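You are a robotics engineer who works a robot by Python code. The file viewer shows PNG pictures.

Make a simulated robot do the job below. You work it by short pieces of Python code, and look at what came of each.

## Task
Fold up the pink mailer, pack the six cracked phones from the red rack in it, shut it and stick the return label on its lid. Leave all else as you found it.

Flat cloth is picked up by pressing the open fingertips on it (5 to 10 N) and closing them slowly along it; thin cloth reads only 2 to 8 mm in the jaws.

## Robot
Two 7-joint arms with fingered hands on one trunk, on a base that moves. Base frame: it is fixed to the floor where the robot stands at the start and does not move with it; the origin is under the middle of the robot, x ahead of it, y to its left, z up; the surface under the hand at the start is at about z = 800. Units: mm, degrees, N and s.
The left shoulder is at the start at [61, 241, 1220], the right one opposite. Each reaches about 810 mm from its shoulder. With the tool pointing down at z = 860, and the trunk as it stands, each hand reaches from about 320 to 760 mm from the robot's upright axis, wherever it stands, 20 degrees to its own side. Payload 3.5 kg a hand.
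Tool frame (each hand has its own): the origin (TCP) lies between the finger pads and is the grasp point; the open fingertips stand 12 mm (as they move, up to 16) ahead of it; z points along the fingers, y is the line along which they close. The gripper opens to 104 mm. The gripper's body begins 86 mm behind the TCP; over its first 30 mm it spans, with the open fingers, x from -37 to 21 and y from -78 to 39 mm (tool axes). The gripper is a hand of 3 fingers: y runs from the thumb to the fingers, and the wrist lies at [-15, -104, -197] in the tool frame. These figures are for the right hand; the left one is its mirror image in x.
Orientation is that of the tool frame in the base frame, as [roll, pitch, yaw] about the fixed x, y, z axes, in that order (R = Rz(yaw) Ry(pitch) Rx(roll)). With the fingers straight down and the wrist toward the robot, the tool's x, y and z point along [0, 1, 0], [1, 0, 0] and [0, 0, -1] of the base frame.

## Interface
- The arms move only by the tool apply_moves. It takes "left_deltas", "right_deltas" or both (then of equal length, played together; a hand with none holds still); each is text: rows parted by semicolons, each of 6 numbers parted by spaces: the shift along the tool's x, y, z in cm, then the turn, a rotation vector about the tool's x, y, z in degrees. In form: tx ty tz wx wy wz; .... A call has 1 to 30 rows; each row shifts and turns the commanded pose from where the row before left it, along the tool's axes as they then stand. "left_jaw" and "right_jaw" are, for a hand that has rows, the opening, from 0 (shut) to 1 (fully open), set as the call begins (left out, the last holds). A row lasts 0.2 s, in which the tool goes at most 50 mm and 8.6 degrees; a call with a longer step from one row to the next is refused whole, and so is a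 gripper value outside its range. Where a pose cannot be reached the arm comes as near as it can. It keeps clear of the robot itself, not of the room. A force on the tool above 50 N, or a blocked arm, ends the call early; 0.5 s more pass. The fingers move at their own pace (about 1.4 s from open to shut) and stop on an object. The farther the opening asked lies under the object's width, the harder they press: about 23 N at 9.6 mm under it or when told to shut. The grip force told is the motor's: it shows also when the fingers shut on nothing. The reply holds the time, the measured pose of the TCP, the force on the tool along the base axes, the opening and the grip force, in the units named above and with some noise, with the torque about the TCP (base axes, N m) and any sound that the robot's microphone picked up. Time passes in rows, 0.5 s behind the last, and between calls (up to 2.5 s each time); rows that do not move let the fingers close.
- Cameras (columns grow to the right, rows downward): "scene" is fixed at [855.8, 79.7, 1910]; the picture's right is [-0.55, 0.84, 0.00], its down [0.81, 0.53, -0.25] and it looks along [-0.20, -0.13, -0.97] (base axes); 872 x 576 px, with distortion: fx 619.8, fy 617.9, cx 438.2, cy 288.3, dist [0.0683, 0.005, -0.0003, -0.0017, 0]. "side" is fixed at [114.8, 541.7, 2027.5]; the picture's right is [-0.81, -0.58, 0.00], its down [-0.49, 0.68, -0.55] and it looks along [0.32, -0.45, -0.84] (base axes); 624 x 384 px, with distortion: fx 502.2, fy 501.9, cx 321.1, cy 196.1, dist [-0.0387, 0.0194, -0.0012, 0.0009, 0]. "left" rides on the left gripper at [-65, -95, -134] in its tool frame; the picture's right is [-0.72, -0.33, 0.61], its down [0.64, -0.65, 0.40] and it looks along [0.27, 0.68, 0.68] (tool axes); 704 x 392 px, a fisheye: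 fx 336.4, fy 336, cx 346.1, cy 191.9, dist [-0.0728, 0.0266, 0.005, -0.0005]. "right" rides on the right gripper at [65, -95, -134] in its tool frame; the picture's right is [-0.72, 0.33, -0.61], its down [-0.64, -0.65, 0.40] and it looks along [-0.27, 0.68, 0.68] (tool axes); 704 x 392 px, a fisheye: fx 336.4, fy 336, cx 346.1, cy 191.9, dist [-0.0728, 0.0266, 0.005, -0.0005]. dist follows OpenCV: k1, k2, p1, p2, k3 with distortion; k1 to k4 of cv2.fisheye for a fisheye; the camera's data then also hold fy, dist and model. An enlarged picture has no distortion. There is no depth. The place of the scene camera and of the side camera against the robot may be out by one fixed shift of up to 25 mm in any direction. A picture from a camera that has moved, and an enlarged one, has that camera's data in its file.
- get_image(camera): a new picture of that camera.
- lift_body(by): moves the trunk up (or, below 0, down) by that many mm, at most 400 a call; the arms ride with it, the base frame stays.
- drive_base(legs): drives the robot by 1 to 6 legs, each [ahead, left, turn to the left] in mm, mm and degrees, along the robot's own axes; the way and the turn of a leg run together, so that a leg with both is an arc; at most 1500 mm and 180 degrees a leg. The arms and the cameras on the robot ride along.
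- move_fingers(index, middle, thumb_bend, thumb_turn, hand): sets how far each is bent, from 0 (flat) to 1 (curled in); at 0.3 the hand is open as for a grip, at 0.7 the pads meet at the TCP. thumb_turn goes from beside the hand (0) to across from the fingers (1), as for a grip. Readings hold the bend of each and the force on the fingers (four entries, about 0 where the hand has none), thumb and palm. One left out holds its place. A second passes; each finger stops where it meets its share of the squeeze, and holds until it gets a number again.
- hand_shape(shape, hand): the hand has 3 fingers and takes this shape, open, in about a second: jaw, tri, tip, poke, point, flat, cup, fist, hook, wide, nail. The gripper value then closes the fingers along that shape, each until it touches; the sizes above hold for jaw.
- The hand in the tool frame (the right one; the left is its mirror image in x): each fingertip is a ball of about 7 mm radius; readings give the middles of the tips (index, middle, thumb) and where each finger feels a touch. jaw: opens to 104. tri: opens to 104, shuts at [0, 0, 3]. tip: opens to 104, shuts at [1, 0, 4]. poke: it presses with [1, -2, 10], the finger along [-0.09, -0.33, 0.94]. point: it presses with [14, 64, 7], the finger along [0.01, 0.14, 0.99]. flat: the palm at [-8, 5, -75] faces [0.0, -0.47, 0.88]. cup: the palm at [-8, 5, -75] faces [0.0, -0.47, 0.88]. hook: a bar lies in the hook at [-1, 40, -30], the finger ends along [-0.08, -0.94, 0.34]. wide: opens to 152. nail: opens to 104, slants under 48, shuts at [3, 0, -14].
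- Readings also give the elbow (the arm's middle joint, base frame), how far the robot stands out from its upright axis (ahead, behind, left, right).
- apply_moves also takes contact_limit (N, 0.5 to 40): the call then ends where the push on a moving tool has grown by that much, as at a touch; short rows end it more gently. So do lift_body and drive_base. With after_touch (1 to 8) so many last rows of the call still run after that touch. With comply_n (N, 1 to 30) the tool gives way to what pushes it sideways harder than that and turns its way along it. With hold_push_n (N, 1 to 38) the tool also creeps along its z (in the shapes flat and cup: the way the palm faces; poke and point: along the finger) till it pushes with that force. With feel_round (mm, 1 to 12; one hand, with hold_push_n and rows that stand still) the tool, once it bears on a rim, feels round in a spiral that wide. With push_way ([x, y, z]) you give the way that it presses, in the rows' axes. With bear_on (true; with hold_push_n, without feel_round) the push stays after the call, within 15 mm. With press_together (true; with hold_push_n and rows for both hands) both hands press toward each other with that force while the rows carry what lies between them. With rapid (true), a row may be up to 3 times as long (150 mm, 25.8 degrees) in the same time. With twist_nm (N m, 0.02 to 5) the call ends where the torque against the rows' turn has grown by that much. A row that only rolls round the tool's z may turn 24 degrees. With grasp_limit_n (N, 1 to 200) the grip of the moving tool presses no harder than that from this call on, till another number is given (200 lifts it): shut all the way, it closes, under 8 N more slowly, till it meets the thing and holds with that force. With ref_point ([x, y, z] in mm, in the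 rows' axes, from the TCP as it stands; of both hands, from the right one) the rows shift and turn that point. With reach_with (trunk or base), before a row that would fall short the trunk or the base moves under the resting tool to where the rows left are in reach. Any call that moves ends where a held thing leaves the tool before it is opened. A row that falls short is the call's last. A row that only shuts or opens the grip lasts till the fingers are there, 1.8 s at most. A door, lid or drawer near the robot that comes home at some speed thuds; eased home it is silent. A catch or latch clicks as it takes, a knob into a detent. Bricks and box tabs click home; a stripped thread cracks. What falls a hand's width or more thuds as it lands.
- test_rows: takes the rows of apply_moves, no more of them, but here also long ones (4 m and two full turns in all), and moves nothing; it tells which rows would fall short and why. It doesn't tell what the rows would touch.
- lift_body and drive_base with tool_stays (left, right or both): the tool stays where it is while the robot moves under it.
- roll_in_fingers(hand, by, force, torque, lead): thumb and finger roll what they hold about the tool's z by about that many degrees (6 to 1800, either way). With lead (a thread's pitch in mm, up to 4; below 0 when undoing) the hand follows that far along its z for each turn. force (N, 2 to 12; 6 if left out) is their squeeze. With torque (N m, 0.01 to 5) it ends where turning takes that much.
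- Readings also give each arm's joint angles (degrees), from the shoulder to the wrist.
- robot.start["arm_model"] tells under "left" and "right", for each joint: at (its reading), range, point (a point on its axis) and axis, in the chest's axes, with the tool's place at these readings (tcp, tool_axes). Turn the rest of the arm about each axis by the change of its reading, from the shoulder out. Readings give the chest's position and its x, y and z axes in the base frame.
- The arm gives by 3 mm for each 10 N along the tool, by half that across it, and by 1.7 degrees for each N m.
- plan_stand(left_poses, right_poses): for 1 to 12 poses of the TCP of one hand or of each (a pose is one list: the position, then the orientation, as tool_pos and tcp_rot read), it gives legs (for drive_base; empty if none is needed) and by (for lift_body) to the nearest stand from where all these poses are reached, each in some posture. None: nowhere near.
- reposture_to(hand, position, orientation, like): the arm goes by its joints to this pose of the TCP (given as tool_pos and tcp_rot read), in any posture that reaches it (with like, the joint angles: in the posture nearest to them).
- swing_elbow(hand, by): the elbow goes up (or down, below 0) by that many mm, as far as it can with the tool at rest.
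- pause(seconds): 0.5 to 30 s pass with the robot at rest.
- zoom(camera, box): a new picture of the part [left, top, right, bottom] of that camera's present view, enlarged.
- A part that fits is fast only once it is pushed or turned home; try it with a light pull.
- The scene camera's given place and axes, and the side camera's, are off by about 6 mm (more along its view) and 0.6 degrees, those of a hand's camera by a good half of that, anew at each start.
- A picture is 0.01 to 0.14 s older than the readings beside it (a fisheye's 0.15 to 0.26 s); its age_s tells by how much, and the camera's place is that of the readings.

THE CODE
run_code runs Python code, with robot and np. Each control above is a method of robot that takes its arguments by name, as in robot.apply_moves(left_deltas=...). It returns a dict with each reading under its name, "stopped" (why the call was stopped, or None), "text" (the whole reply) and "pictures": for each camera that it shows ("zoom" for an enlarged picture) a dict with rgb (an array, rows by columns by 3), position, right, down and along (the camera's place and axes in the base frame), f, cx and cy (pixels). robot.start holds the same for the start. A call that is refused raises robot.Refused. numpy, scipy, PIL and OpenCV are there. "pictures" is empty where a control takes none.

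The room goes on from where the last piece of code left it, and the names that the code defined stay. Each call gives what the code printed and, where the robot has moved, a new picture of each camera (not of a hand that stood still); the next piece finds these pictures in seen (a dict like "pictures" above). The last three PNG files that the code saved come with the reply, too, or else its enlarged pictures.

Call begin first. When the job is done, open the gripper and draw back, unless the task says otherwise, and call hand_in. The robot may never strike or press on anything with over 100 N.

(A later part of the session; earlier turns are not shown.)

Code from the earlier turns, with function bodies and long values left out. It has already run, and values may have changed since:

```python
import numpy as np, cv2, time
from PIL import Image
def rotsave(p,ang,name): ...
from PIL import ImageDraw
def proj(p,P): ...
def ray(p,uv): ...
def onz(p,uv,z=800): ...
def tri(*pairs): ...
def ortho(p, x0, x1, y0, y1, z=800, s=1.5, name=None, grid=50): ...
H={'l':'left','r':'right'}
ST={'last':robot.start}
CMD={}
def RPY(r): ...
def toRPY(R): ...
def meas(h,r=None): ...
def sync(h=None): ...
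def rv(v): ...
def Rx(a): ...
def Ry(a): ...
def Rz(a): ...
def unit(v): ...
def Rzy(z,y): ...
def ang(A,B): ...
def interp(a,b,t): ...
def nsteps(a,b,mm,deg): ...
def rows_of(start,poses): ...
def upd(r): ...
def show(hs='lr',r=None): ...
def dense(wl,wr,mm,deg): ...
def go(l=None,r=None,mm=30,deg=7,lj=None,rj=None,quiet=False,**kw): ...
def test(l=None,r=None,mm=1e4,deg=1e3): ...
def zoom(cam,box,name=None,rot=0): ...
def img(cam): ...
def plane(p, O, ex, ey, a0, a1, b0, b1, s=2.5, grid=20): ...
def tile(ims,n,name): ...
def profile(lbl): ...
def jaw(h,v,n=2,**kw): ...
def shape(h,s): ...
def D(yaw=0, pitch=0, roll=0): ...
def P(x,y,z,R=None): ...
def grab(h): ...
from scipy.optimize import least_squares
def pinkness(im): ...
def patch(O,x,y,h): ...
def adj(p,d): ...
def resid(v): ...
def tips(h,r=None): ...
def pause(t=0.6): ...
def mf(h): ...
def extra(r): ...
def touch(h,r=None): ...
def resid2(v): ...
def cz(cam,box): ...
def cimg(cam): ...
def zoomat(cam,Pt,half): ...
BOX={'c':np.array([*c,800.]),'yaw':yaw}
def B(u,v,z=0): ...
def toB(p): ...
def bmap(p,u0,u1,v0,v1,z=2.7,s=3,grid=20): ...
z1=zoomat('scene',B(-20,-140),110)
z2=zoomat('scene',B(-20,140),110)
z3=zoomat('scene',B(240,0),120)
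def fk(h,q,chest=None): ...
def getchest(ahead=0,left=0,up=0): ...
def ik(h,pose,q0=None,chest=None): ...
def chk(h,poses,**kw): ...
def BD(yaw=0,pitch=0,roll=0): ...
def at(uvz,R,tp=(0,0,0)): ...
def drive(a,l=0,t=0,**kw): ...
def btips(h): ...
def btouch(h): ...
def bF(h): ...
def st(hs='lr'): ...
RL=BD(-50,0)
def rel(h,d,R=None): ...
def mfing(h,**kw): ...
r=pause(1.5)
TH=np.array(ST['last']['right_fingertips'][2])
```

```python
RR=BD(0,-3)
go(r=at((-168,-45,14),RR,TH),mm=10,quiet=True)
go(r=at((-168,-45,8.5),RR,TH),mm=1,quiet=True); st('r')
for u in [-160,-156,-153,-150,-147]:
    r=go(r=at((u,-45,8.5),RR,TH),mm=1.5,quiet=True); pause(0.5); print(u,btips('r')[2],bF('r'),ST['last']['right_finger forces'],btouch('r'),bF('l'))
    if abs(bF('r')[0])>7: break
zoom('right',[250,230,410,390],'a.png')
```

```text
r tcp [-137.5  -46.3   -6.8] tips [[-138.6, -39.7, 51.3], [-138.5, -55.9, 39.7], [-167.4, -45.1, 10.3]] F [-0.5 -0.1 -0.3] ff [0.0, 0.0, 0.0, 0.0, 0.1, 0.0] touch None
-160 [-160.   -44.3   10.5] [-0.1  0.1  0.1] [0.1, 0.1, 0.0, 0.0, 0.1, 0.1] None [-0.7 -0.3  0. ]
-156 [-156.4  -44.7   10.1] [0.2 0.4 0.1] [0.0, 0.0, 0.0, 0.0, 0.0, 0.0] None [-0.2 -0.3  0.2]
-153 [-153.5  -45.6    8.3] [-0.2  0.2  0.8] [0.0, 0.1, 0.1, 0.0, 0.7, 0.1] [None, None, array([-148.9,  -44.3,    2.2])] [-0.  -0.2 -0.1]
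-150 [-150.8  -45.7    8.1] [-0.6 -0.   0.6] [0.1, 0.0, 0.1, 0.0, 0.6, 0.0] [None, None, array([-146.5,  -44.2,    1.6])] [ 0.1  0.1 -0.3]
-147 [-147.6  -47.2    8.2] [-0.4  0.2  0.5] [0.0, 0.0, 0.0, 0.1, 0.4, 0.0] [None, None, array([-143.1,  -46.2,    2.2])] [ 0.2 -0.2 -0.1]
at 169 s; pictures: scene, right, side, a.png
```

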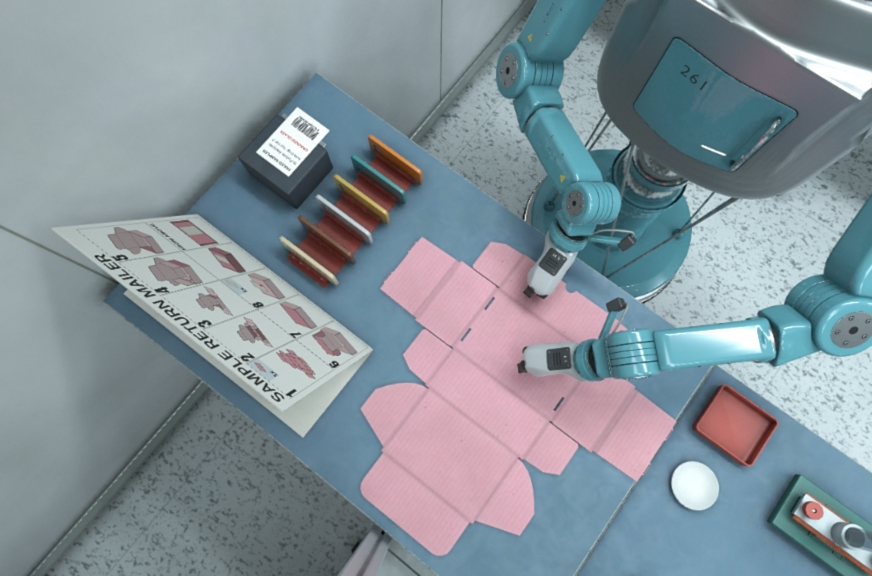

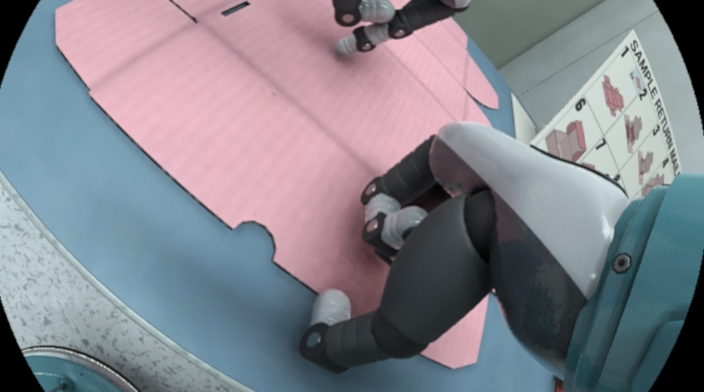

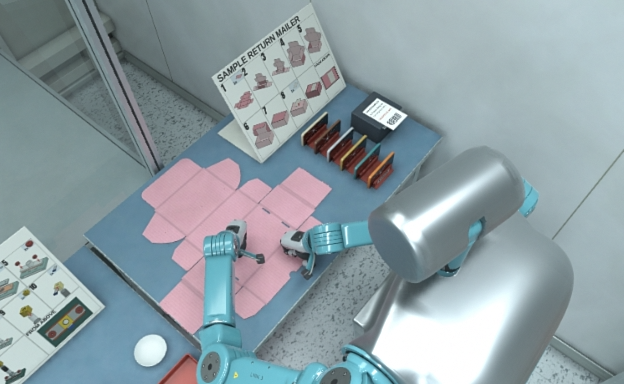

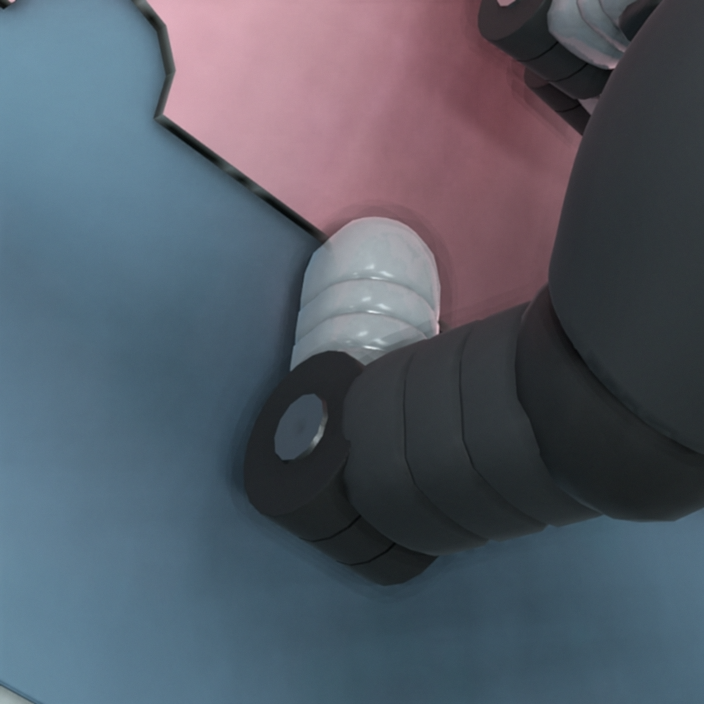

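```python
st('l'); print(ST['last']['left_fingertips'],ST['last']['left_bend']); show('l')
go(r=rel('r',(-12,0,5)),quiet=True)
def bear(h,n,rows=6,way=None,**kw):
    a={H[h]+'_deltas':'; '.join(['0 0 0 0 0 0']*rows),'hold_push_n':n,'bear_on':True}
    if way is not None: a['push_way']=list(map(float,CMD[h][1].T@(Rz(BOX['yaw'])@unit(way))))
    a.update(kw); r=upd(robot.apply_moves(**a)); sync(h); print(extra(r),r['stopped']); return r
bear('l',10,rows=10,way=(0,0,-1)); st('l'); print(ST['last']['left_fingertips'],ST['last']['left_bend'])
pause(3); st('l'); print(ST['last']['left_fingertips'],ST['last']['left_bend'])
```

```text
l tcp [ 9.5 29.3 14.5] tips [[8.5, 28.6, 12.0], [13.7, 38.1, 61.7], [2.4, 28.0, 55.6]] F [ 0.2 -0.2 -0.1] ff [0.1, 0.0, 0.0, 0.0, 0.0, 0.0] touch None
[[-1.3, -0.1, 2.5], [8.8, -4.0, -47.2], [-6.4, -3.6, -41.1]] [0.71, 0.93, 1.0, 1.0]
l p [629.3 159.  814.5] rpy [-180.     0.1   36.4] F [ 0.   0.  -0.4] w 0.0 gf 0.1 dcmd [-0.5 -0.7  5.5] 0.2 ff [0.1, 0.0, 0.0, 0.0, 0.0, 0.0] q [ 56  18 -62  73  53 -52  -6]
[] None
l tcp [11.2 29.  12.3] tips [[9.2, 28.6, 9.3], [15.1, 38.0, 59.5], [3.8, 27.8, 53.4]] F [0.9 0.8 8.9] ff [10.2, 0.0, 0.1, 0.1, 0.0, 0.0] touch [array([ 9.4, 23.6,  2.7]), None, None]
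[[-1.8, -1.0, 3.0], [8.8, -4.0, -47.2], [-6.4, -3.6, -41.1]] [0.71, 0.93, 1.0, 1.0]
l tcp [10.6 30.5 13.2] tips [[9.6, 29.1, 9.7], [14.6, 39.5, 60.4], [3.2, 29.3, 54.3]] F [-1.4  2.3 10.6] ff [10.5, 0.0, 0.1, 0.0, 0.0, 0.0] touch [array([ 9.7, 23.4,  2.7]), None, None]
[[-1.7, 0.3, 3.5], [8.8, -4.0, -47.2], [-6.4, -3.6, -41.1]] [0.71, 0.93, 1.0, 1.0]
at 175 s; pictures: scene, right, side
```

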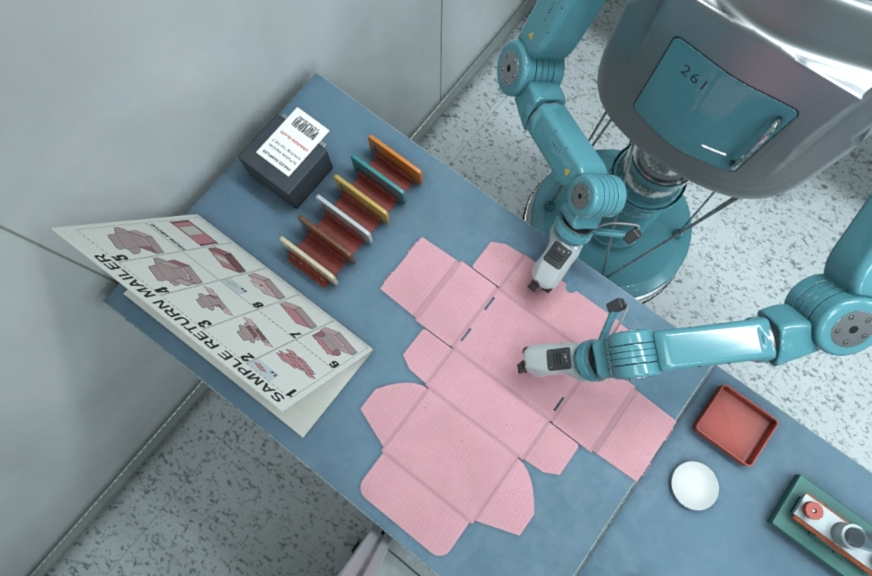

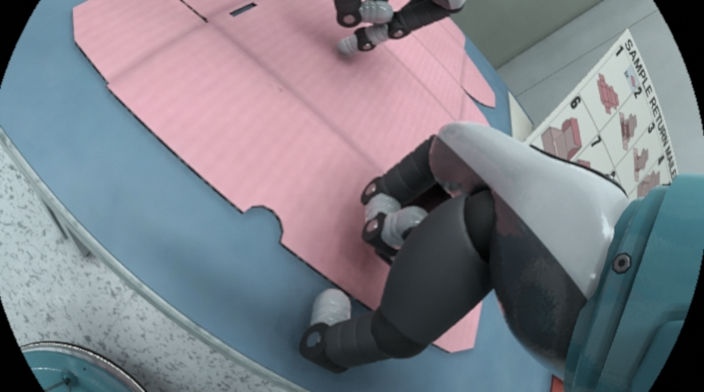

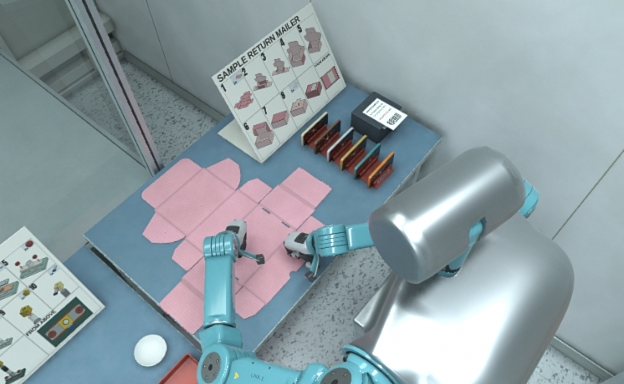

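```python
ZH=1.4
def mir(poly): return [(u,-v) for u,v in poly]
PAN={}
PAN['base']=(None,None,None,[(-69.3,-109),(-69.3,109),(69.3,109),(69.3,-109)])
PAN['F']=('base',(-69.3,0),(0,1,0),[(-69.3,-105.3),(-152,-105.3),(-152,-10.5),(-145,-8),(-141.5,0),(-145,8),(-152,10.5),(-152,105.3),(-69.3,105.3)])
PAN['K']=('base',(69.3,0),(0,-1,0),[(69.3,-105.3),(152,-105.3),(152,105.3),(69.3,105.3)])
PAN['lid']=('K',(152,0),(0,-1,0),[(152,-97.5),(286.5,-97.5),(286.5,97.5),(152,97.5)])
PAN['tuck']=('lid',(286.5,0),(0,-1,0),[(286.5,-92.5),(342,-92.5),(357,-86.5),(364,-71),(364,71),(357,86.5),(342,92.5),(286.5,92.5)])
for sname,sg in (('L',1),('R',-1)):
    m=(lambda p:p) if sg>0 else mir; ax=(sg,0,0)
    e=[(72,105.3),(72,166),(76,170),(134,170),(147,145),(149.5,105.3)]
    PAN['eK'+sname]=('K',(0,sg*105.3),ax,m(e)); PAN['eF'+sname]=('F',(0,sg*105.3),ax,m([(-u,v) for u,v in e]))
    PAN['o'+sname]=('base',(0,sg*109),ax,m([(-70.5,109),(-70.5,191.5),(70.5,191.5),(70.5,109)]))
    PAN['s'+sname]=('o'+sname,(0,sg*191.5),ax,m([(-66.3,191.5),(-66,199.5),(66,199.5),(66.3,191.5)]))
    PAN['i'+sname]=('s'+sname,(0,sg*199.5),ax,m([(-66,199.5),(-63,279),(-49,279),(-48,282),(-25,282),(-24,279),(24,279),(25,282),(48,282),(49,279),(63,279),(66,199.5)]))
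    PAN['d'+sname]=('lid',(0,sg*97.5),ax,m([(155,97.5),(156.5,109),(161,121),(169,133.5),(180,146),(195,159),(211.5,171),(254,171),(280,97.5)]))
SLOTS=[[(a*22,b*99.5),(a*51,b*99.5),(a*51,b*104),(a*22,b*104)] for a in(1,-1) for b in (1,-1)]
A={k:0. for k in PAN}
def ptf(name,A):
    par,hp,ax,_=PAN[name]
    if par is None: return np.eye(3),np.zeros(3)
    R,t=ptf(par,A); Ri=rv(np.array(ax,float)*A[name]); p=np.array([*hp,ZH])
    return R@Ri,R@(p-Ri@p)+t
def ppt(name,u,v,z=2.8,AA=None):
    R,t=ptf(name,AA or A); return R@np.array([u,v,z],float)+t
def overlay(p,AA=None,only=None,z=2.8,scale=1,col=(0,255,0)):
    AA=AA or A; I=Image.fromarray(p['rgb']); I=I.resize((int(I.width*scale),int(I.height*scale)),Image.BICUBIC); d=ImageDraw.Draw(I)
    polys=[(n,PAN[n][3]) for n in PAN if (only is None or n in only)]+[('base',s_) for s_ in SLOTS]
    for n,poly in polys:
        pts=np.array([B(*ppt(n,u,v,z,AA)) for u,v in poly+[poly[0]]])
        pts=np.concatenate([np.linspace(pts[i],pts[i+1],6) for i in range(len(pts)-1)])
        if ((pts-p['position'])@p['along']).min()<5: continue
        d.line([tuple((q+0.5)*scale-0.5) for q in proj(p,pts)],fill=col,width=1)
    return I
BOX0=dict(BOX); REFP={}
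def pm(p,u0,u1,v0,v1,z=2.7,s=3): return pinkness(np.array(bmap(p,u0,u1,v0,v1,z=z,s=s,grid=0)))
FEAT={'s1':(36.5,102),'s2':(-36.5,102),'s3':(36.5,-102),'s4':(-36.5,-102),'R1':(63,-279),'R2':(-63,-279),'L1':(63,279),'L2':(-63,279),'R3':(70,-191),'R4':(-70,-191),'L3':(70,191),'L4':(-70,191),'t1':(357,86),'t2':(357,-86),'d1':(254,171),'d2':(254,-171)}
for k,(u,vv) in FEAT.items():
    src=z3 if u>200 else (z2 if vv>0 else z1); REFP[k]=pm(src,u-19,u+19,vv-12,vv+12)
def locate(keys=None,p=None,rng=25,thr=0.75,apply=True):
    p=p or zoomat('scene',B(60,0),190); src=[];dst=[];used=[]
    for k in (keys or FEAT):
        u,vv=FEAT[k]; W=pm(p,u-19-rng,u+19+rng,vv-12-rng,vv+12+rng); m=cv2.matchTemplate(W,REFP[k],cv2.TM_CCOEFF_NORMED); _,mx,_,loc=cv2.minMaxLoc(m)
        if mx>thr: src.append((u,vv)); dst.append((u-(loc[1]/3-rng),vv-(loc[0]/3-rng))); used.append(k)
    src=np.array(src);dst=np.array(dst)
    if len(src)<2: print('locate failed',used,dst-src if len(src) else ''); return
    f=lambda x:((src@Rz(x[2])[:2,:2].T+x[:2])-dst).ravel()
    s_=least_squares(f,[0,0,0],loss='cauchy',f_scale=0.7); x=s_.x; e=np.linalg.norm(f(x).reshape(-1,2),axis=1)
    print('moved',np.round(x,2).tolist(),dict(zip(used,np.round(e,1).tolist())))
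    if apply: BOX['c']=B(x[0],x[1]); BOX['yaw']+=x[2]
locate(); print(BOX)
overlay(zoomat('scene',B(60,0),170),scale=1.3).save('a.png')
```

```text
moved [7.79, 0.07, 0.28] {'s1': 0.1, 's3': 0.1, 's4': 0.1, 'R1': 0.2, 'R2': 0.5, 'L1': 0.2, 'L2': 37.3, 'R3': 0.3, 'R4': 0.5, 'L3': 0.1, 'L4': 0.3, 't1': 0.4, 't2': 0.2, 'd1': 0.4, 'd2': 0.3}
{'c': array([625.6, 129.9, 800. ]), 'yaw': np.float64(-3.5275935884138763)}
at 175 s; pictures: a.png
```

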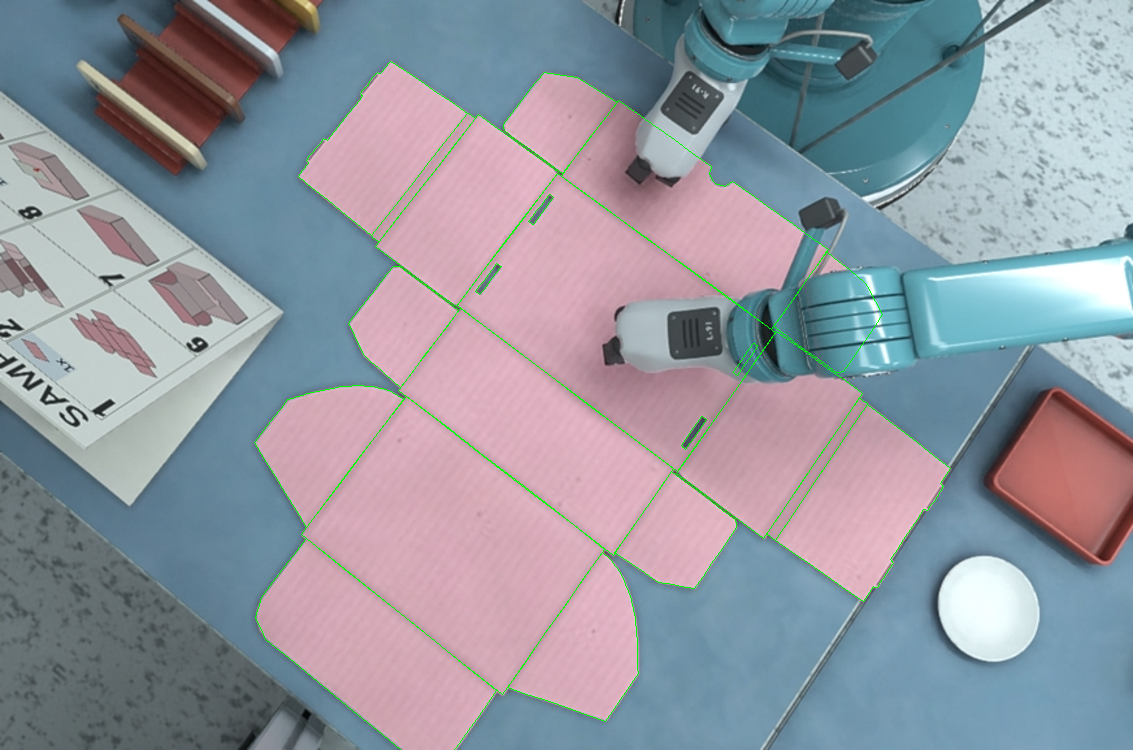

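```python
def push(h,n,rows=6,way=(0,0,-1),**kw):
    a={H[h]+'_deltas':'; '.join(['0 0 0 0 0 0']*rows),'hold_push_n':n}
    if way is not None: a['push_way']=list(map(float,CMD[h][1].T@(Rz(BOX['yaw'])@unit(way))))
    a.update(kw); r=upd(robot.apply_moves(**a)); sync(h)
    if extra(r) or r['stopped']: print(extra(r),r['stopped'])
    return r
for pt in [5,-5,-13]:
    go(r=at((-178,-30,14),BD(0,pt),TH),mm=10,quiet=True)
    go(r=at((-178,-30,9),BD(0,pt),TH),mm=2,quiet=True)
    push('r',2.5,rows=8); 
    for k in range(2):
        pause(0.5); print(pt,btips('r')[2],bF('r'),ST['last']['right_finger forces'],btouch('r'),ST['last']['right_touch'][2],ST['last']['right_fingertips'][2],bF('l'))
    go(r=rel('r',(0,0,5)),quiet=True)
```

```text
5 [-178.1  -29.8    8.4] [0.5 0.5 2.2] [0.0, 0.0, 0.0, 0.1, 2.5, 0.0] [None, None, array([-174.4,  -32.1,   -0.1])] [-1.5, -28.2, -6.4] [0.8, -31.2, -15.2] [ 2.6 -1.5  9.5]
5 [-178.   -29.8    8.5] [0.2 0.  2.3] [0.1, 0.0, 0.0, 0.0, 1.8, 0.0] [None, None, array([-175.3,  -32.2,   -0.5])] [-1.6, -29.2, -6.0] [0.8, -31.2, -15.2] [ 1.1 -1.2 10.1]
-5 [-177.6  -29.8    9.4] [0.6 0.5 2.2] [0.1, 0.1, 0.0, 0.0, 2.3, 0.0] [None, None, array([-173.8,  -32.9,   -0.8])] [-2.2, -26.6, -5.3] [0.8, -31.2, -15.2] [-1.2 -0.8  9.8]
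-5 [-177.6  -29.7    9.4] [0.7 0.  2. ] [0.0, 0.1, 0.0, 0.1, 2.2, 0.0] [None, None, array([-172.6,  -33.2,   -0.7])] [-2.7, -25.4, -5.6] [0.8, -31.2, -15.2] [-0.9 -1.  10.3]
-13 [-179.1  -30.6   10.2] [ 0.5 -0.1  2.2] [0.0, 1.2, 0.1, 0.1, 1.0, 0.1] [None, array([-113.5,  -43.7,    3.6]), array([-175.3,  -33.7,   -0.2])] [-2.3, -25.2, -5.8] [0.8, -31.2, -15.2] [-1.1 -1.   9.7]
-13 [-179.1  -30.6   10.2] [0.6 0.3 2.3] [0.0, 1.3, 0.0, 0.1, 1.0, 0.0] [None, array([-114.5,  -43.6,    2.5]), array([-175.7,  -33.3,   -0.2])] [-1.9, -25.7, -5.7] [0.8, -31.2, -15.2] [-0.9 -0.8 10.1]
at 192 s; pictures: scene, right, left, side
```

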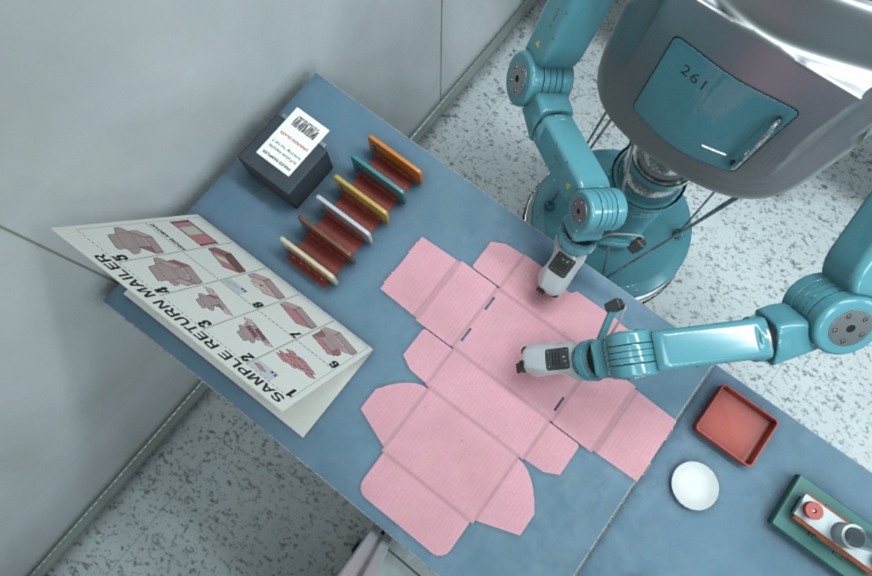

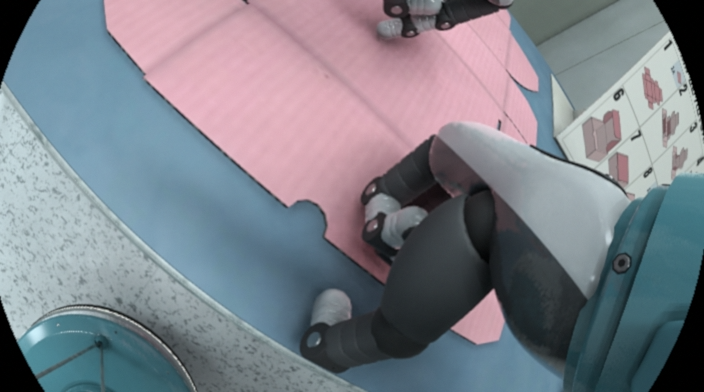

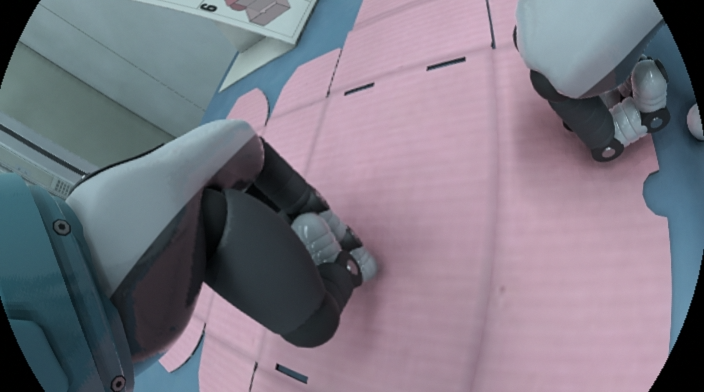

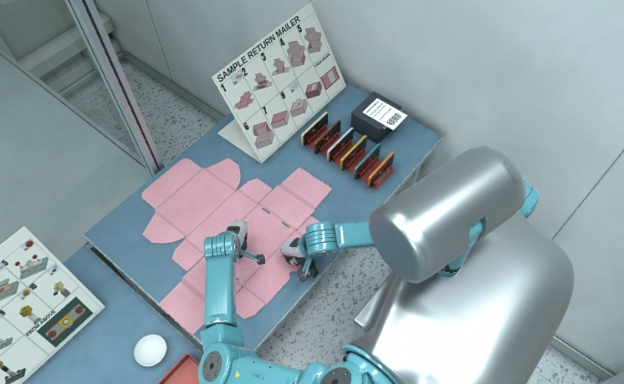

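```python
RR=BD(0,3); TH=np.array(ST['last']['right_fingertips'][2])
def wayof(h,way): return list(map(float,CMD[h][1].T@(Rz(BOX['yaw'])@unit(way))))
go(r=at((-168,-30,14),RR,TH),mm=10,quiet=True)
go(r=at((-168,-30,9),RR,TH),mm=2,quiet=True); push('r',2.5)
for du in [6,3,2,2,2,2]:
    go(r=[rel('r',(du,0,0))]*3,mm=1.5,quiet=True,hold_push_n=2.5,push_way=wayof('r',(0,0,-1))); print(du,btips('r')[2],bF('r'),ST['last']['right_finger forces'],btouch('r'),bF('l'))
    if abs(bF('r')[0])>6: break
zoom('right',[250,230,410,390],'a.png')
```

```text
6 [-161.8  -29.     9.3] [-0.7  0.4  2.3] [0.1, 0.1, 0.0, 0.0, 2.7, 0.1] [None, None, array([-156.3,  -31.6,    0.3])] [-0.9 -0.9 10.3]
3 [-159.6  -30.8    8.6] [-0.7  0.3  2. ] [0.1, 0.0, 0.0, 0.0, 1.9, 0.0] [None, None, array([-154.7,  -33.2,   -0.4])] [-2.3  0.1 10.5]
2 [-156.6  -28.7    9.5] [-1.3 -0.5  2. ] [0.0, 0.0, 0.0, 0.0, 2.9, 0.0] [None, None, array([-151.4,  -31.2,    1.8])] [-1.7 -0.  10.3]
2 [-157.  -29.    8.] [-3.8 -0.2  3.6] [0.1, 0.0, 0.0, 0.1, 5.4, 0.0] [None, None, array([-151.2,  -29.9,    1.2])] [-0.5 -1.1  9.8]
2 [-154.3  -28.9    7.6] [-4.8 -1.2  3.4] [0.0, 0.0, 0.1, 0.0, 6.8, 0.2] [None, None, array([-149.1,  -29.3,    0.7])] [ 0.1 -0.   9.7]
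2 [-153.7  -30.6    8.3] [-6.  -0.5  2.6] [0.1, 0.0, 0.1, 0.0, 6.2, 0.0] [None, None, array([-149.5,  -32. ,    1.5])] [1.2 0.4 9.9]
at 203 s; pictures: scene, right, side, a.png
```

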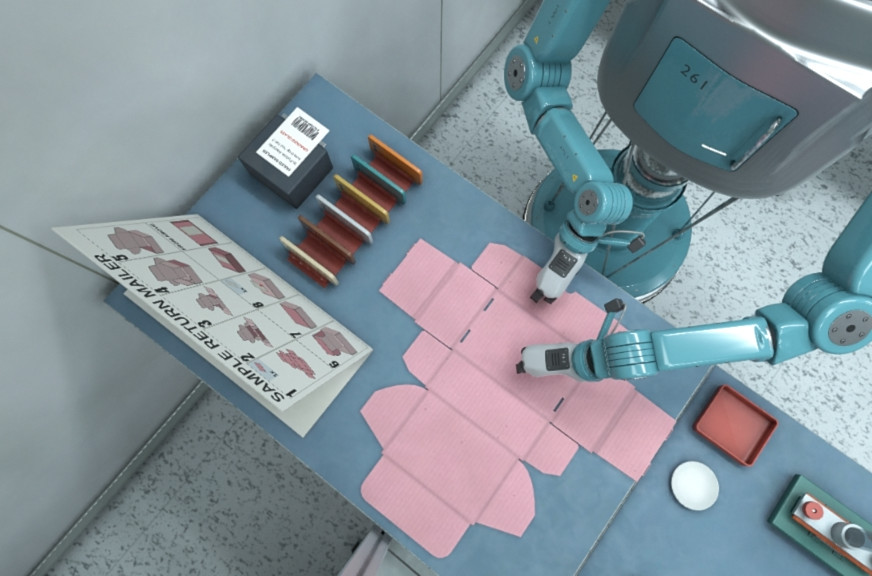

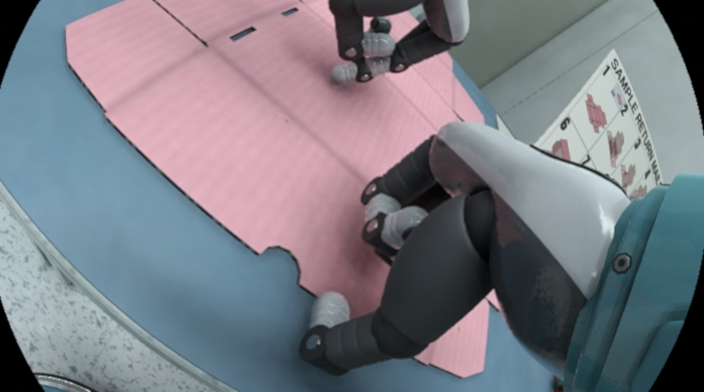

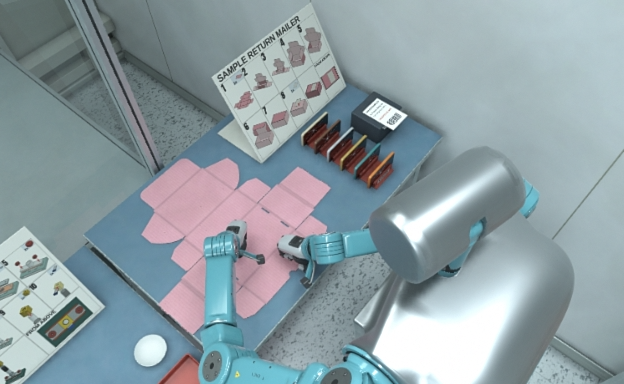

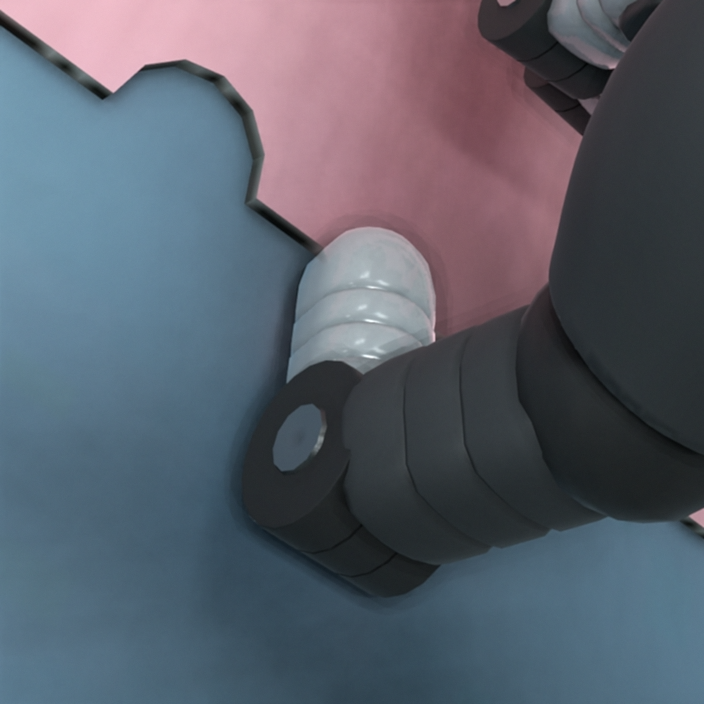

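```python
for d in [(0,0,3),(0.2,0,4),(0.5,0,4)]:
    go(r=[rel('r',d)]*3,mm=1.0,quiet=True); print(d,btips('r')[2],bF('r'),ST['last']['right_finger forces'],btouch('r'),bF('l'))
zoom('right',[150,150,410,390],'a.png')
```

```text
(0, 0, 3) [-154.1  -28.     9.9] [-4.2 -0.7 -0.3] [0.0, 0.1, 0.0, 0.0, 4.6, 0.0] [None, None, array([-148.6,  -29.3,    2.5])] [1.9 0.  9.3]
(0.2, 0, 4) [-153.5  -29.3   13.1] [-4.  -0.6 -0.9] [0.2, 0.0, 0.0, 0.0, 4.3, 0.0] [None, None, array([-148.7,  -31.8,    4.8])] [1.7 0.1 9.5]
(0.5, 0, 4) [-153.5  -28.6   17.4] [-2.9  0.3 -0.9] [0.1, 0.0, 0.1, 0.0, 2.4, 0.0] [None, None, array([-147.4,  -32.1,    8.8])] [1.2 0.1 9.8]
at 208 s; pictures: scene, right, side, a.png
```

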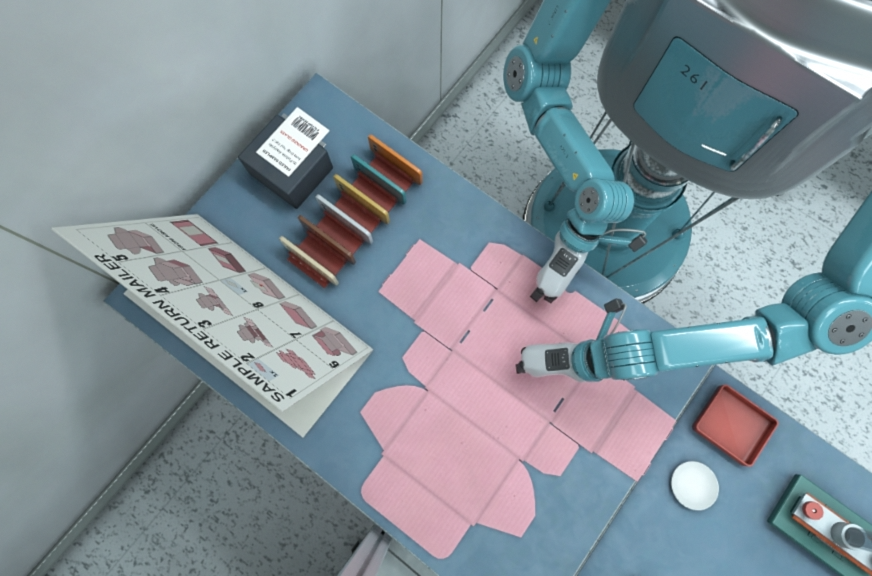

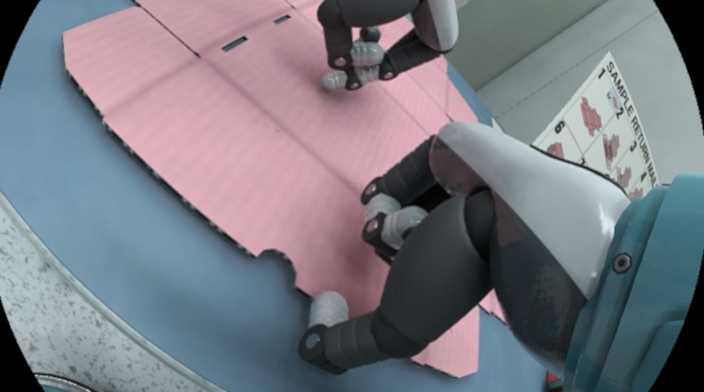

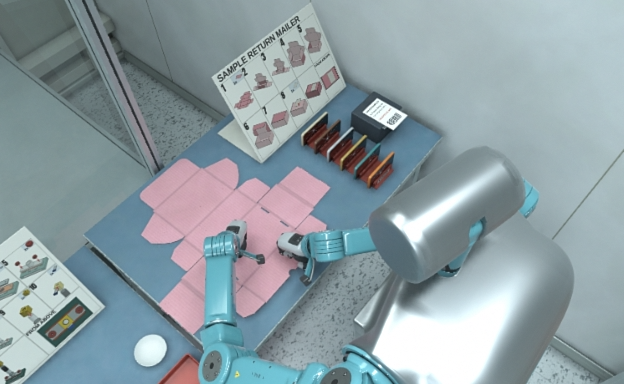

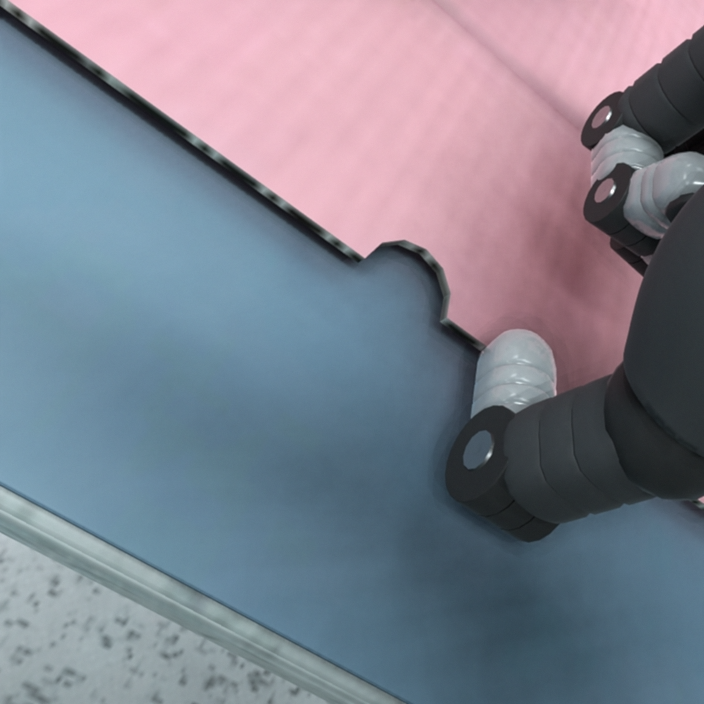

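```python
locate(['s1','s3','s4','R1','R2','L1','R3','R4','L3','L4','t1','t2','d1','d2'])
bear('l',16,rows=4,way=(0,0,-1))
th=5.0
def arcF(th,r=82.5): return np.array([-69.3-r*np.cos(np.radians(th)),0,ZH+r*np.sin(np.radians(th))])
for t2 in [12,20,28,36,45,55]:
    tm=np.radians((th+t2)/2); way=(np.cos(tm),0,-np.sin(tm))
    go(r=[rel('r',arcF(t2)-arcF(th))],mm=1.5,quiet=True,hold_push_n=5,push_way=wayof('r',way)); th=t2
    t=btouch('r'); F=bF('r'); c=btips('r')[2]; tt=np.radians(th)
    print(th,c,F,'rad %.1f tan %.1f'%(F@[-np.cos(tt),0,np.sin(tt)],F@[np.sin(tt),0,np.cos(tt)]),ST['last']['right_finger forces'],t,bF('l'))
    if t is None or t[2] is None or abs(np.hypot(t[2][0]+69.3,t[2][2])-82.5)>6: break
```

```text
moved [2.88, 0.2, 0.69] {'s1': 0.3, 's3': 0.2, 's4': 0.1, 'R1': 0.3, 'R2': 26.1, 'L1': 0.3, 'R3': 0.2, 'R4': 29.0, 'L3': 0.3, 'L4': 0.4, 't1': 0.2, 't2': 0.3, 'd1': 0.5, 'd2': 0.3}
[] None
12 [-141.7  -27.9   27.5] [-0.5 -0.1 -0.4] rad 0.4 tan -0.5 [0.0, 0.1, 0.0, 0.1, 0.0, 0.0] None [ 1.3  0.5 15.6]
at 211 s; pictures: scene, right, side, 217_zoom.png
```

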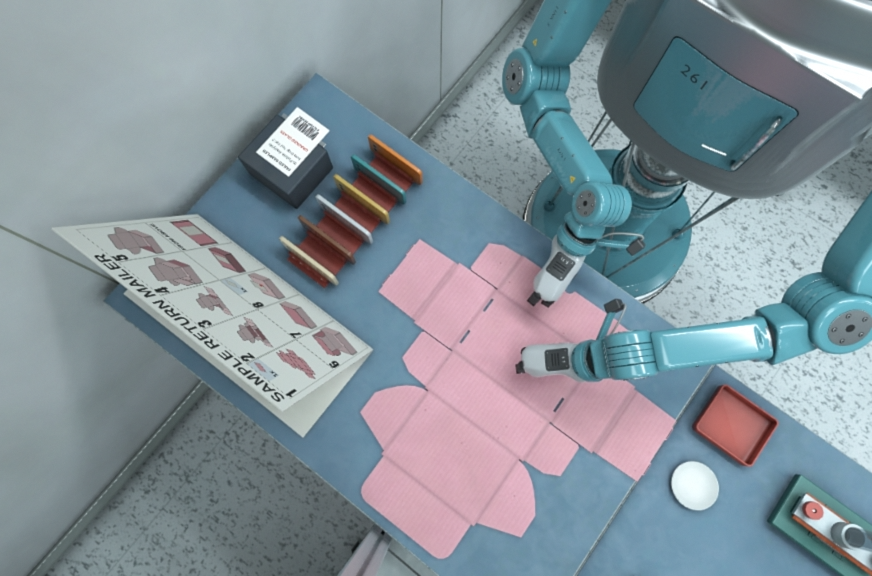

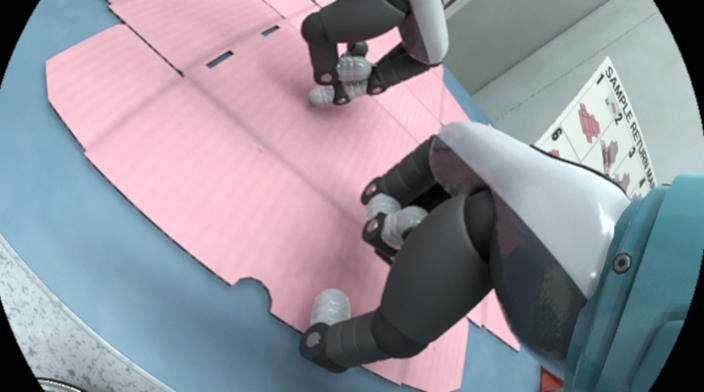

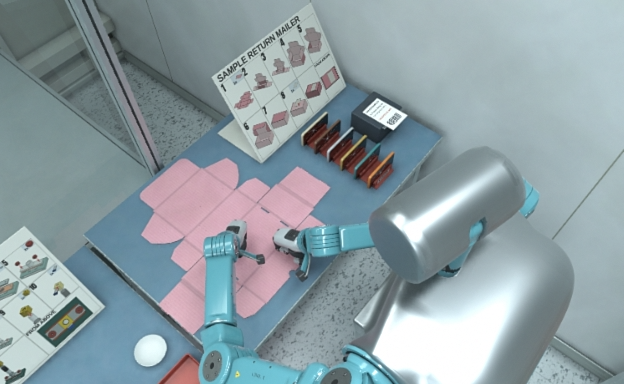

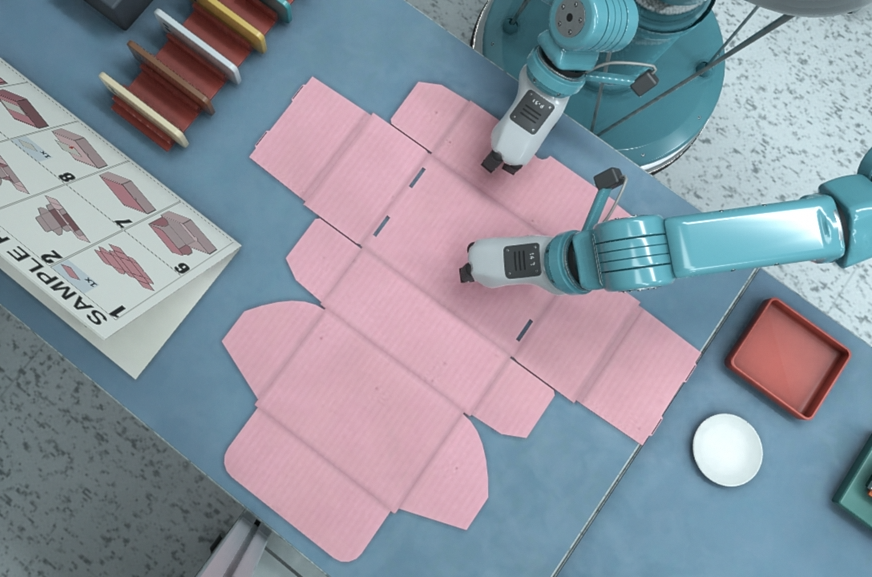

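```python
go(r=[rel('r',(0,0,40)),at((-150,-200,150),BD(10,0))],quiet=True)
go(l=rel('l',(0,0,15)),quiet=True)
go(l=at((10,0,22),RL),quiet=True); go(l=at((10,0,14),RL),mm=3,quiet=True); push('l',6)
go(l=rel('l',(-90,0,0),Rz(-0.9)@CMD['l'][1]),mm=6,hold_push_n=6,push_way=wayof('l',(0,0,-1)))
go(l=rel('l',(0,0,20)),quiet=True); go(l=rel('l',(40,150,100)),quiet=True)
BOX['c']=B(-90,0); BOX['yaw']-=0.9
locate(rng=30); print(BOX)
drive(-70)
```

```text
l p [546.3 134.7 811.2] rpy [-180.     0.    35.6] F [3.2 0.7 6.6] w 0.0 gf 0.0 dcmd [-0.5  1.1  0.8] 0.4 ff [7.6, 0.1, 0.1, 0.0, 0.1, 0.1] q [ 47  21 -64  92  39 -57  10]
l p [546.3 134.7 811.2] rpy [-180.     0.    35.6] F [3.2 0.7 6.6] w 0.0 gf 0.0 dcmd [0. 0. 0.] 0.0 ff [7.6, 0.1, 0.1, 0.0, 0.1, 0.1] q [ 47  21 -64  92  39 -57  10]
moved [1.85, 2.1, -2.82] {'s1': 11.8, 's3': 0.4, 'L2': 26.2, 'R4': 18.2, 'L4': 32.7, 't1': 40.2, 't2': 3.8, 'd2': 5.6}
{'c': array([540.6, 136.4, 800. ]), 'yaw': np.float64(-6.557935500741996)}
[-1.2, 163.9, -4.0] None []
at 225 s; pictures: scene, right, left, side, 229_zoom.png
```

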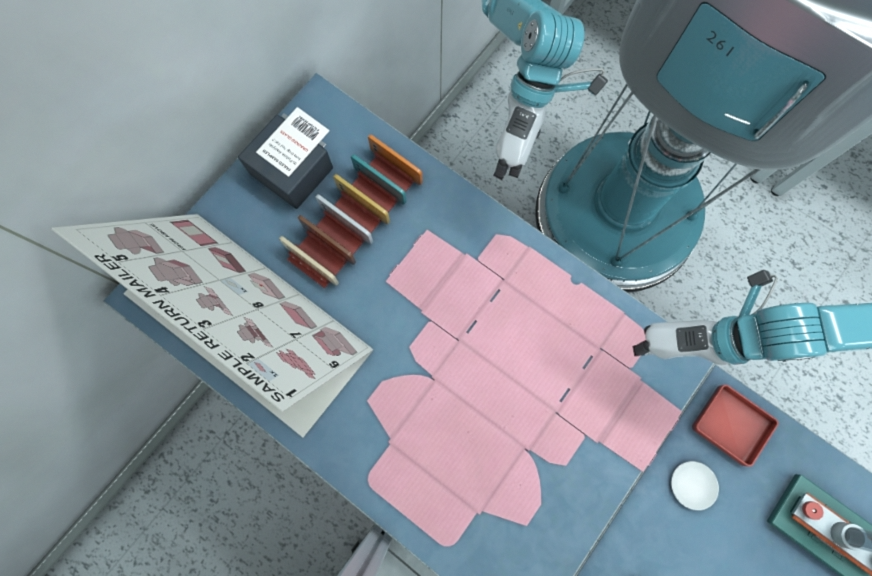

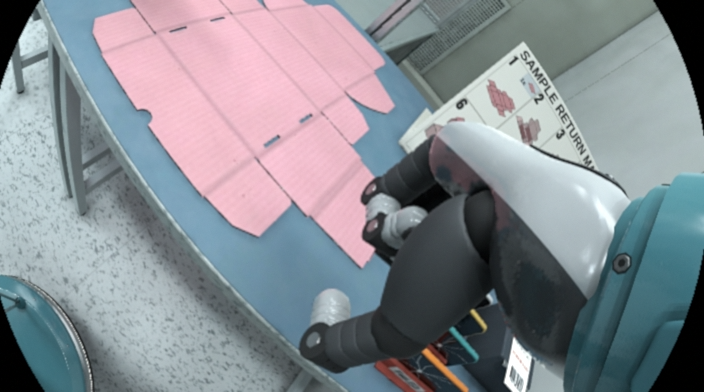

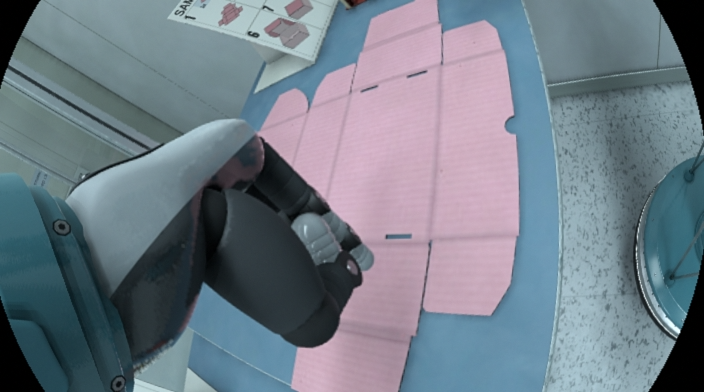

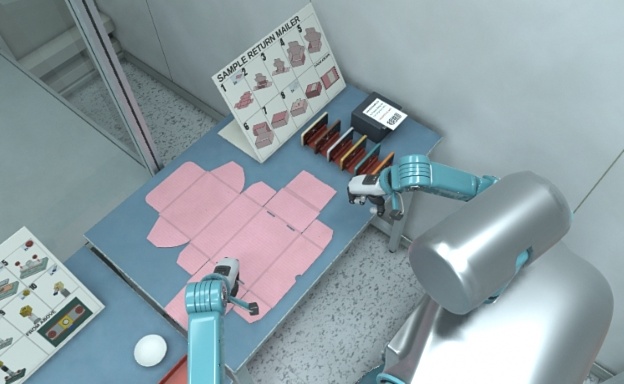

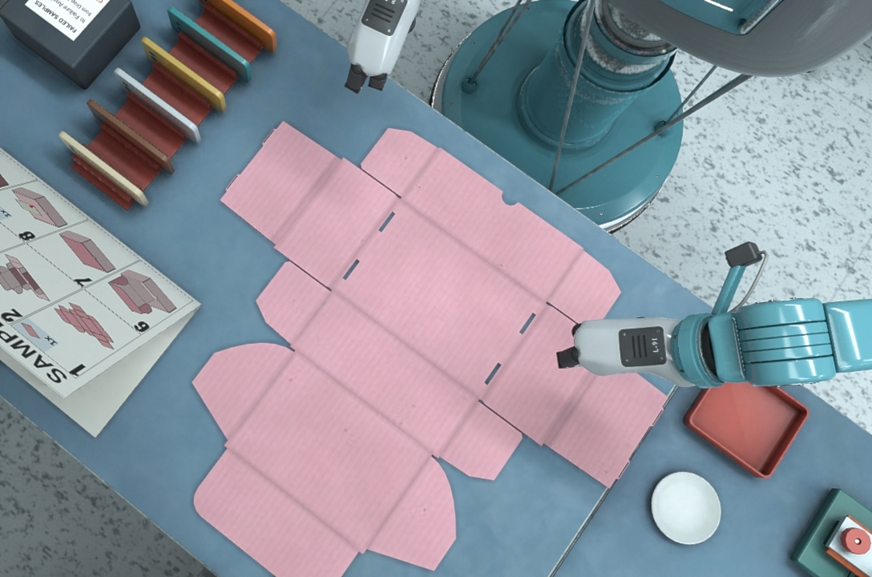

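```python
BOX.update(BOX0); BOX['c']=B(-10,4)
locate(rng=20); locate(rng=8); print(BOX, 'orig frame', (BOX['c']-BOX0['c'])@Rz(BOX0['yaw']))
shape('l','jaw')
RL=BD(-45,8)
chk('l',[at((-5,5,12),RL),at((-75,5,12),RL)])
go(l=[at((-5,5,60),RL),at((-5,5,24),RL)],quiet=True); st('l')
```

```text
moved [-0.68, -4.56, 0.55] {'s1': 0.2, 's2': 0.1, 's3': 0.4, 's4': 0.1, 'R1': 0.4, 'R2': 0.4, 'L1': 0.0, 'L2': 0.6, 'R3': 0.2, 'R4': 0.2, 'L3': 0.3, 'L4': 0.3, 't1': 0.2, 't2': 0.2, 'd1': 0.5, 'd2': 0.2}
moved [-0.1, 0.01, 0.01] {'s1': 0.1, 's2': 0.1, 's3': 0.1, 's4': 0.2, 'R1': 0.4, 'R2': 0.4, 'L1': 0.1, 'L2': 0.4, 'R3': 0.4, 'R4': 0.3, 'L3': 0.3, 'L4': 0.2, 't1': 0.3, 't2': 0.1, 'd1': 0.3, 'd2': 0.1}
{'c': array([607.1, 130.5, 800. ]), 'yaw': np.float64(-3.2466068667495733)} orig frame [-10.8  -0.5   0. ]
l [602.4 135.8 812. ] err 0 0 q [ 55  12 -58  62  50 -41  -7] elbow [ 313  420 1032] wrist [526 243 993]
l [532.5 139.8 812. ] err 0 0 q [ 45  19 -57  84  36 -48   7] elbow [ 275  461 1000] wrist [457 247 993]
l tcp [-6.3  4.  25.5] tips [[29.8, -40.5, 30.9], [43.9, -30.0, 29.7], [-47.2, 45.1, 15.7]] F [-1.6 -0.2 -0.1] ff [0.0, 0.1, 0.1, 0.0, 0.0, 0.0] touch None
at 228 s; pictures: scene, left, side, 232_zoom.png, 233_zoom.png
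```

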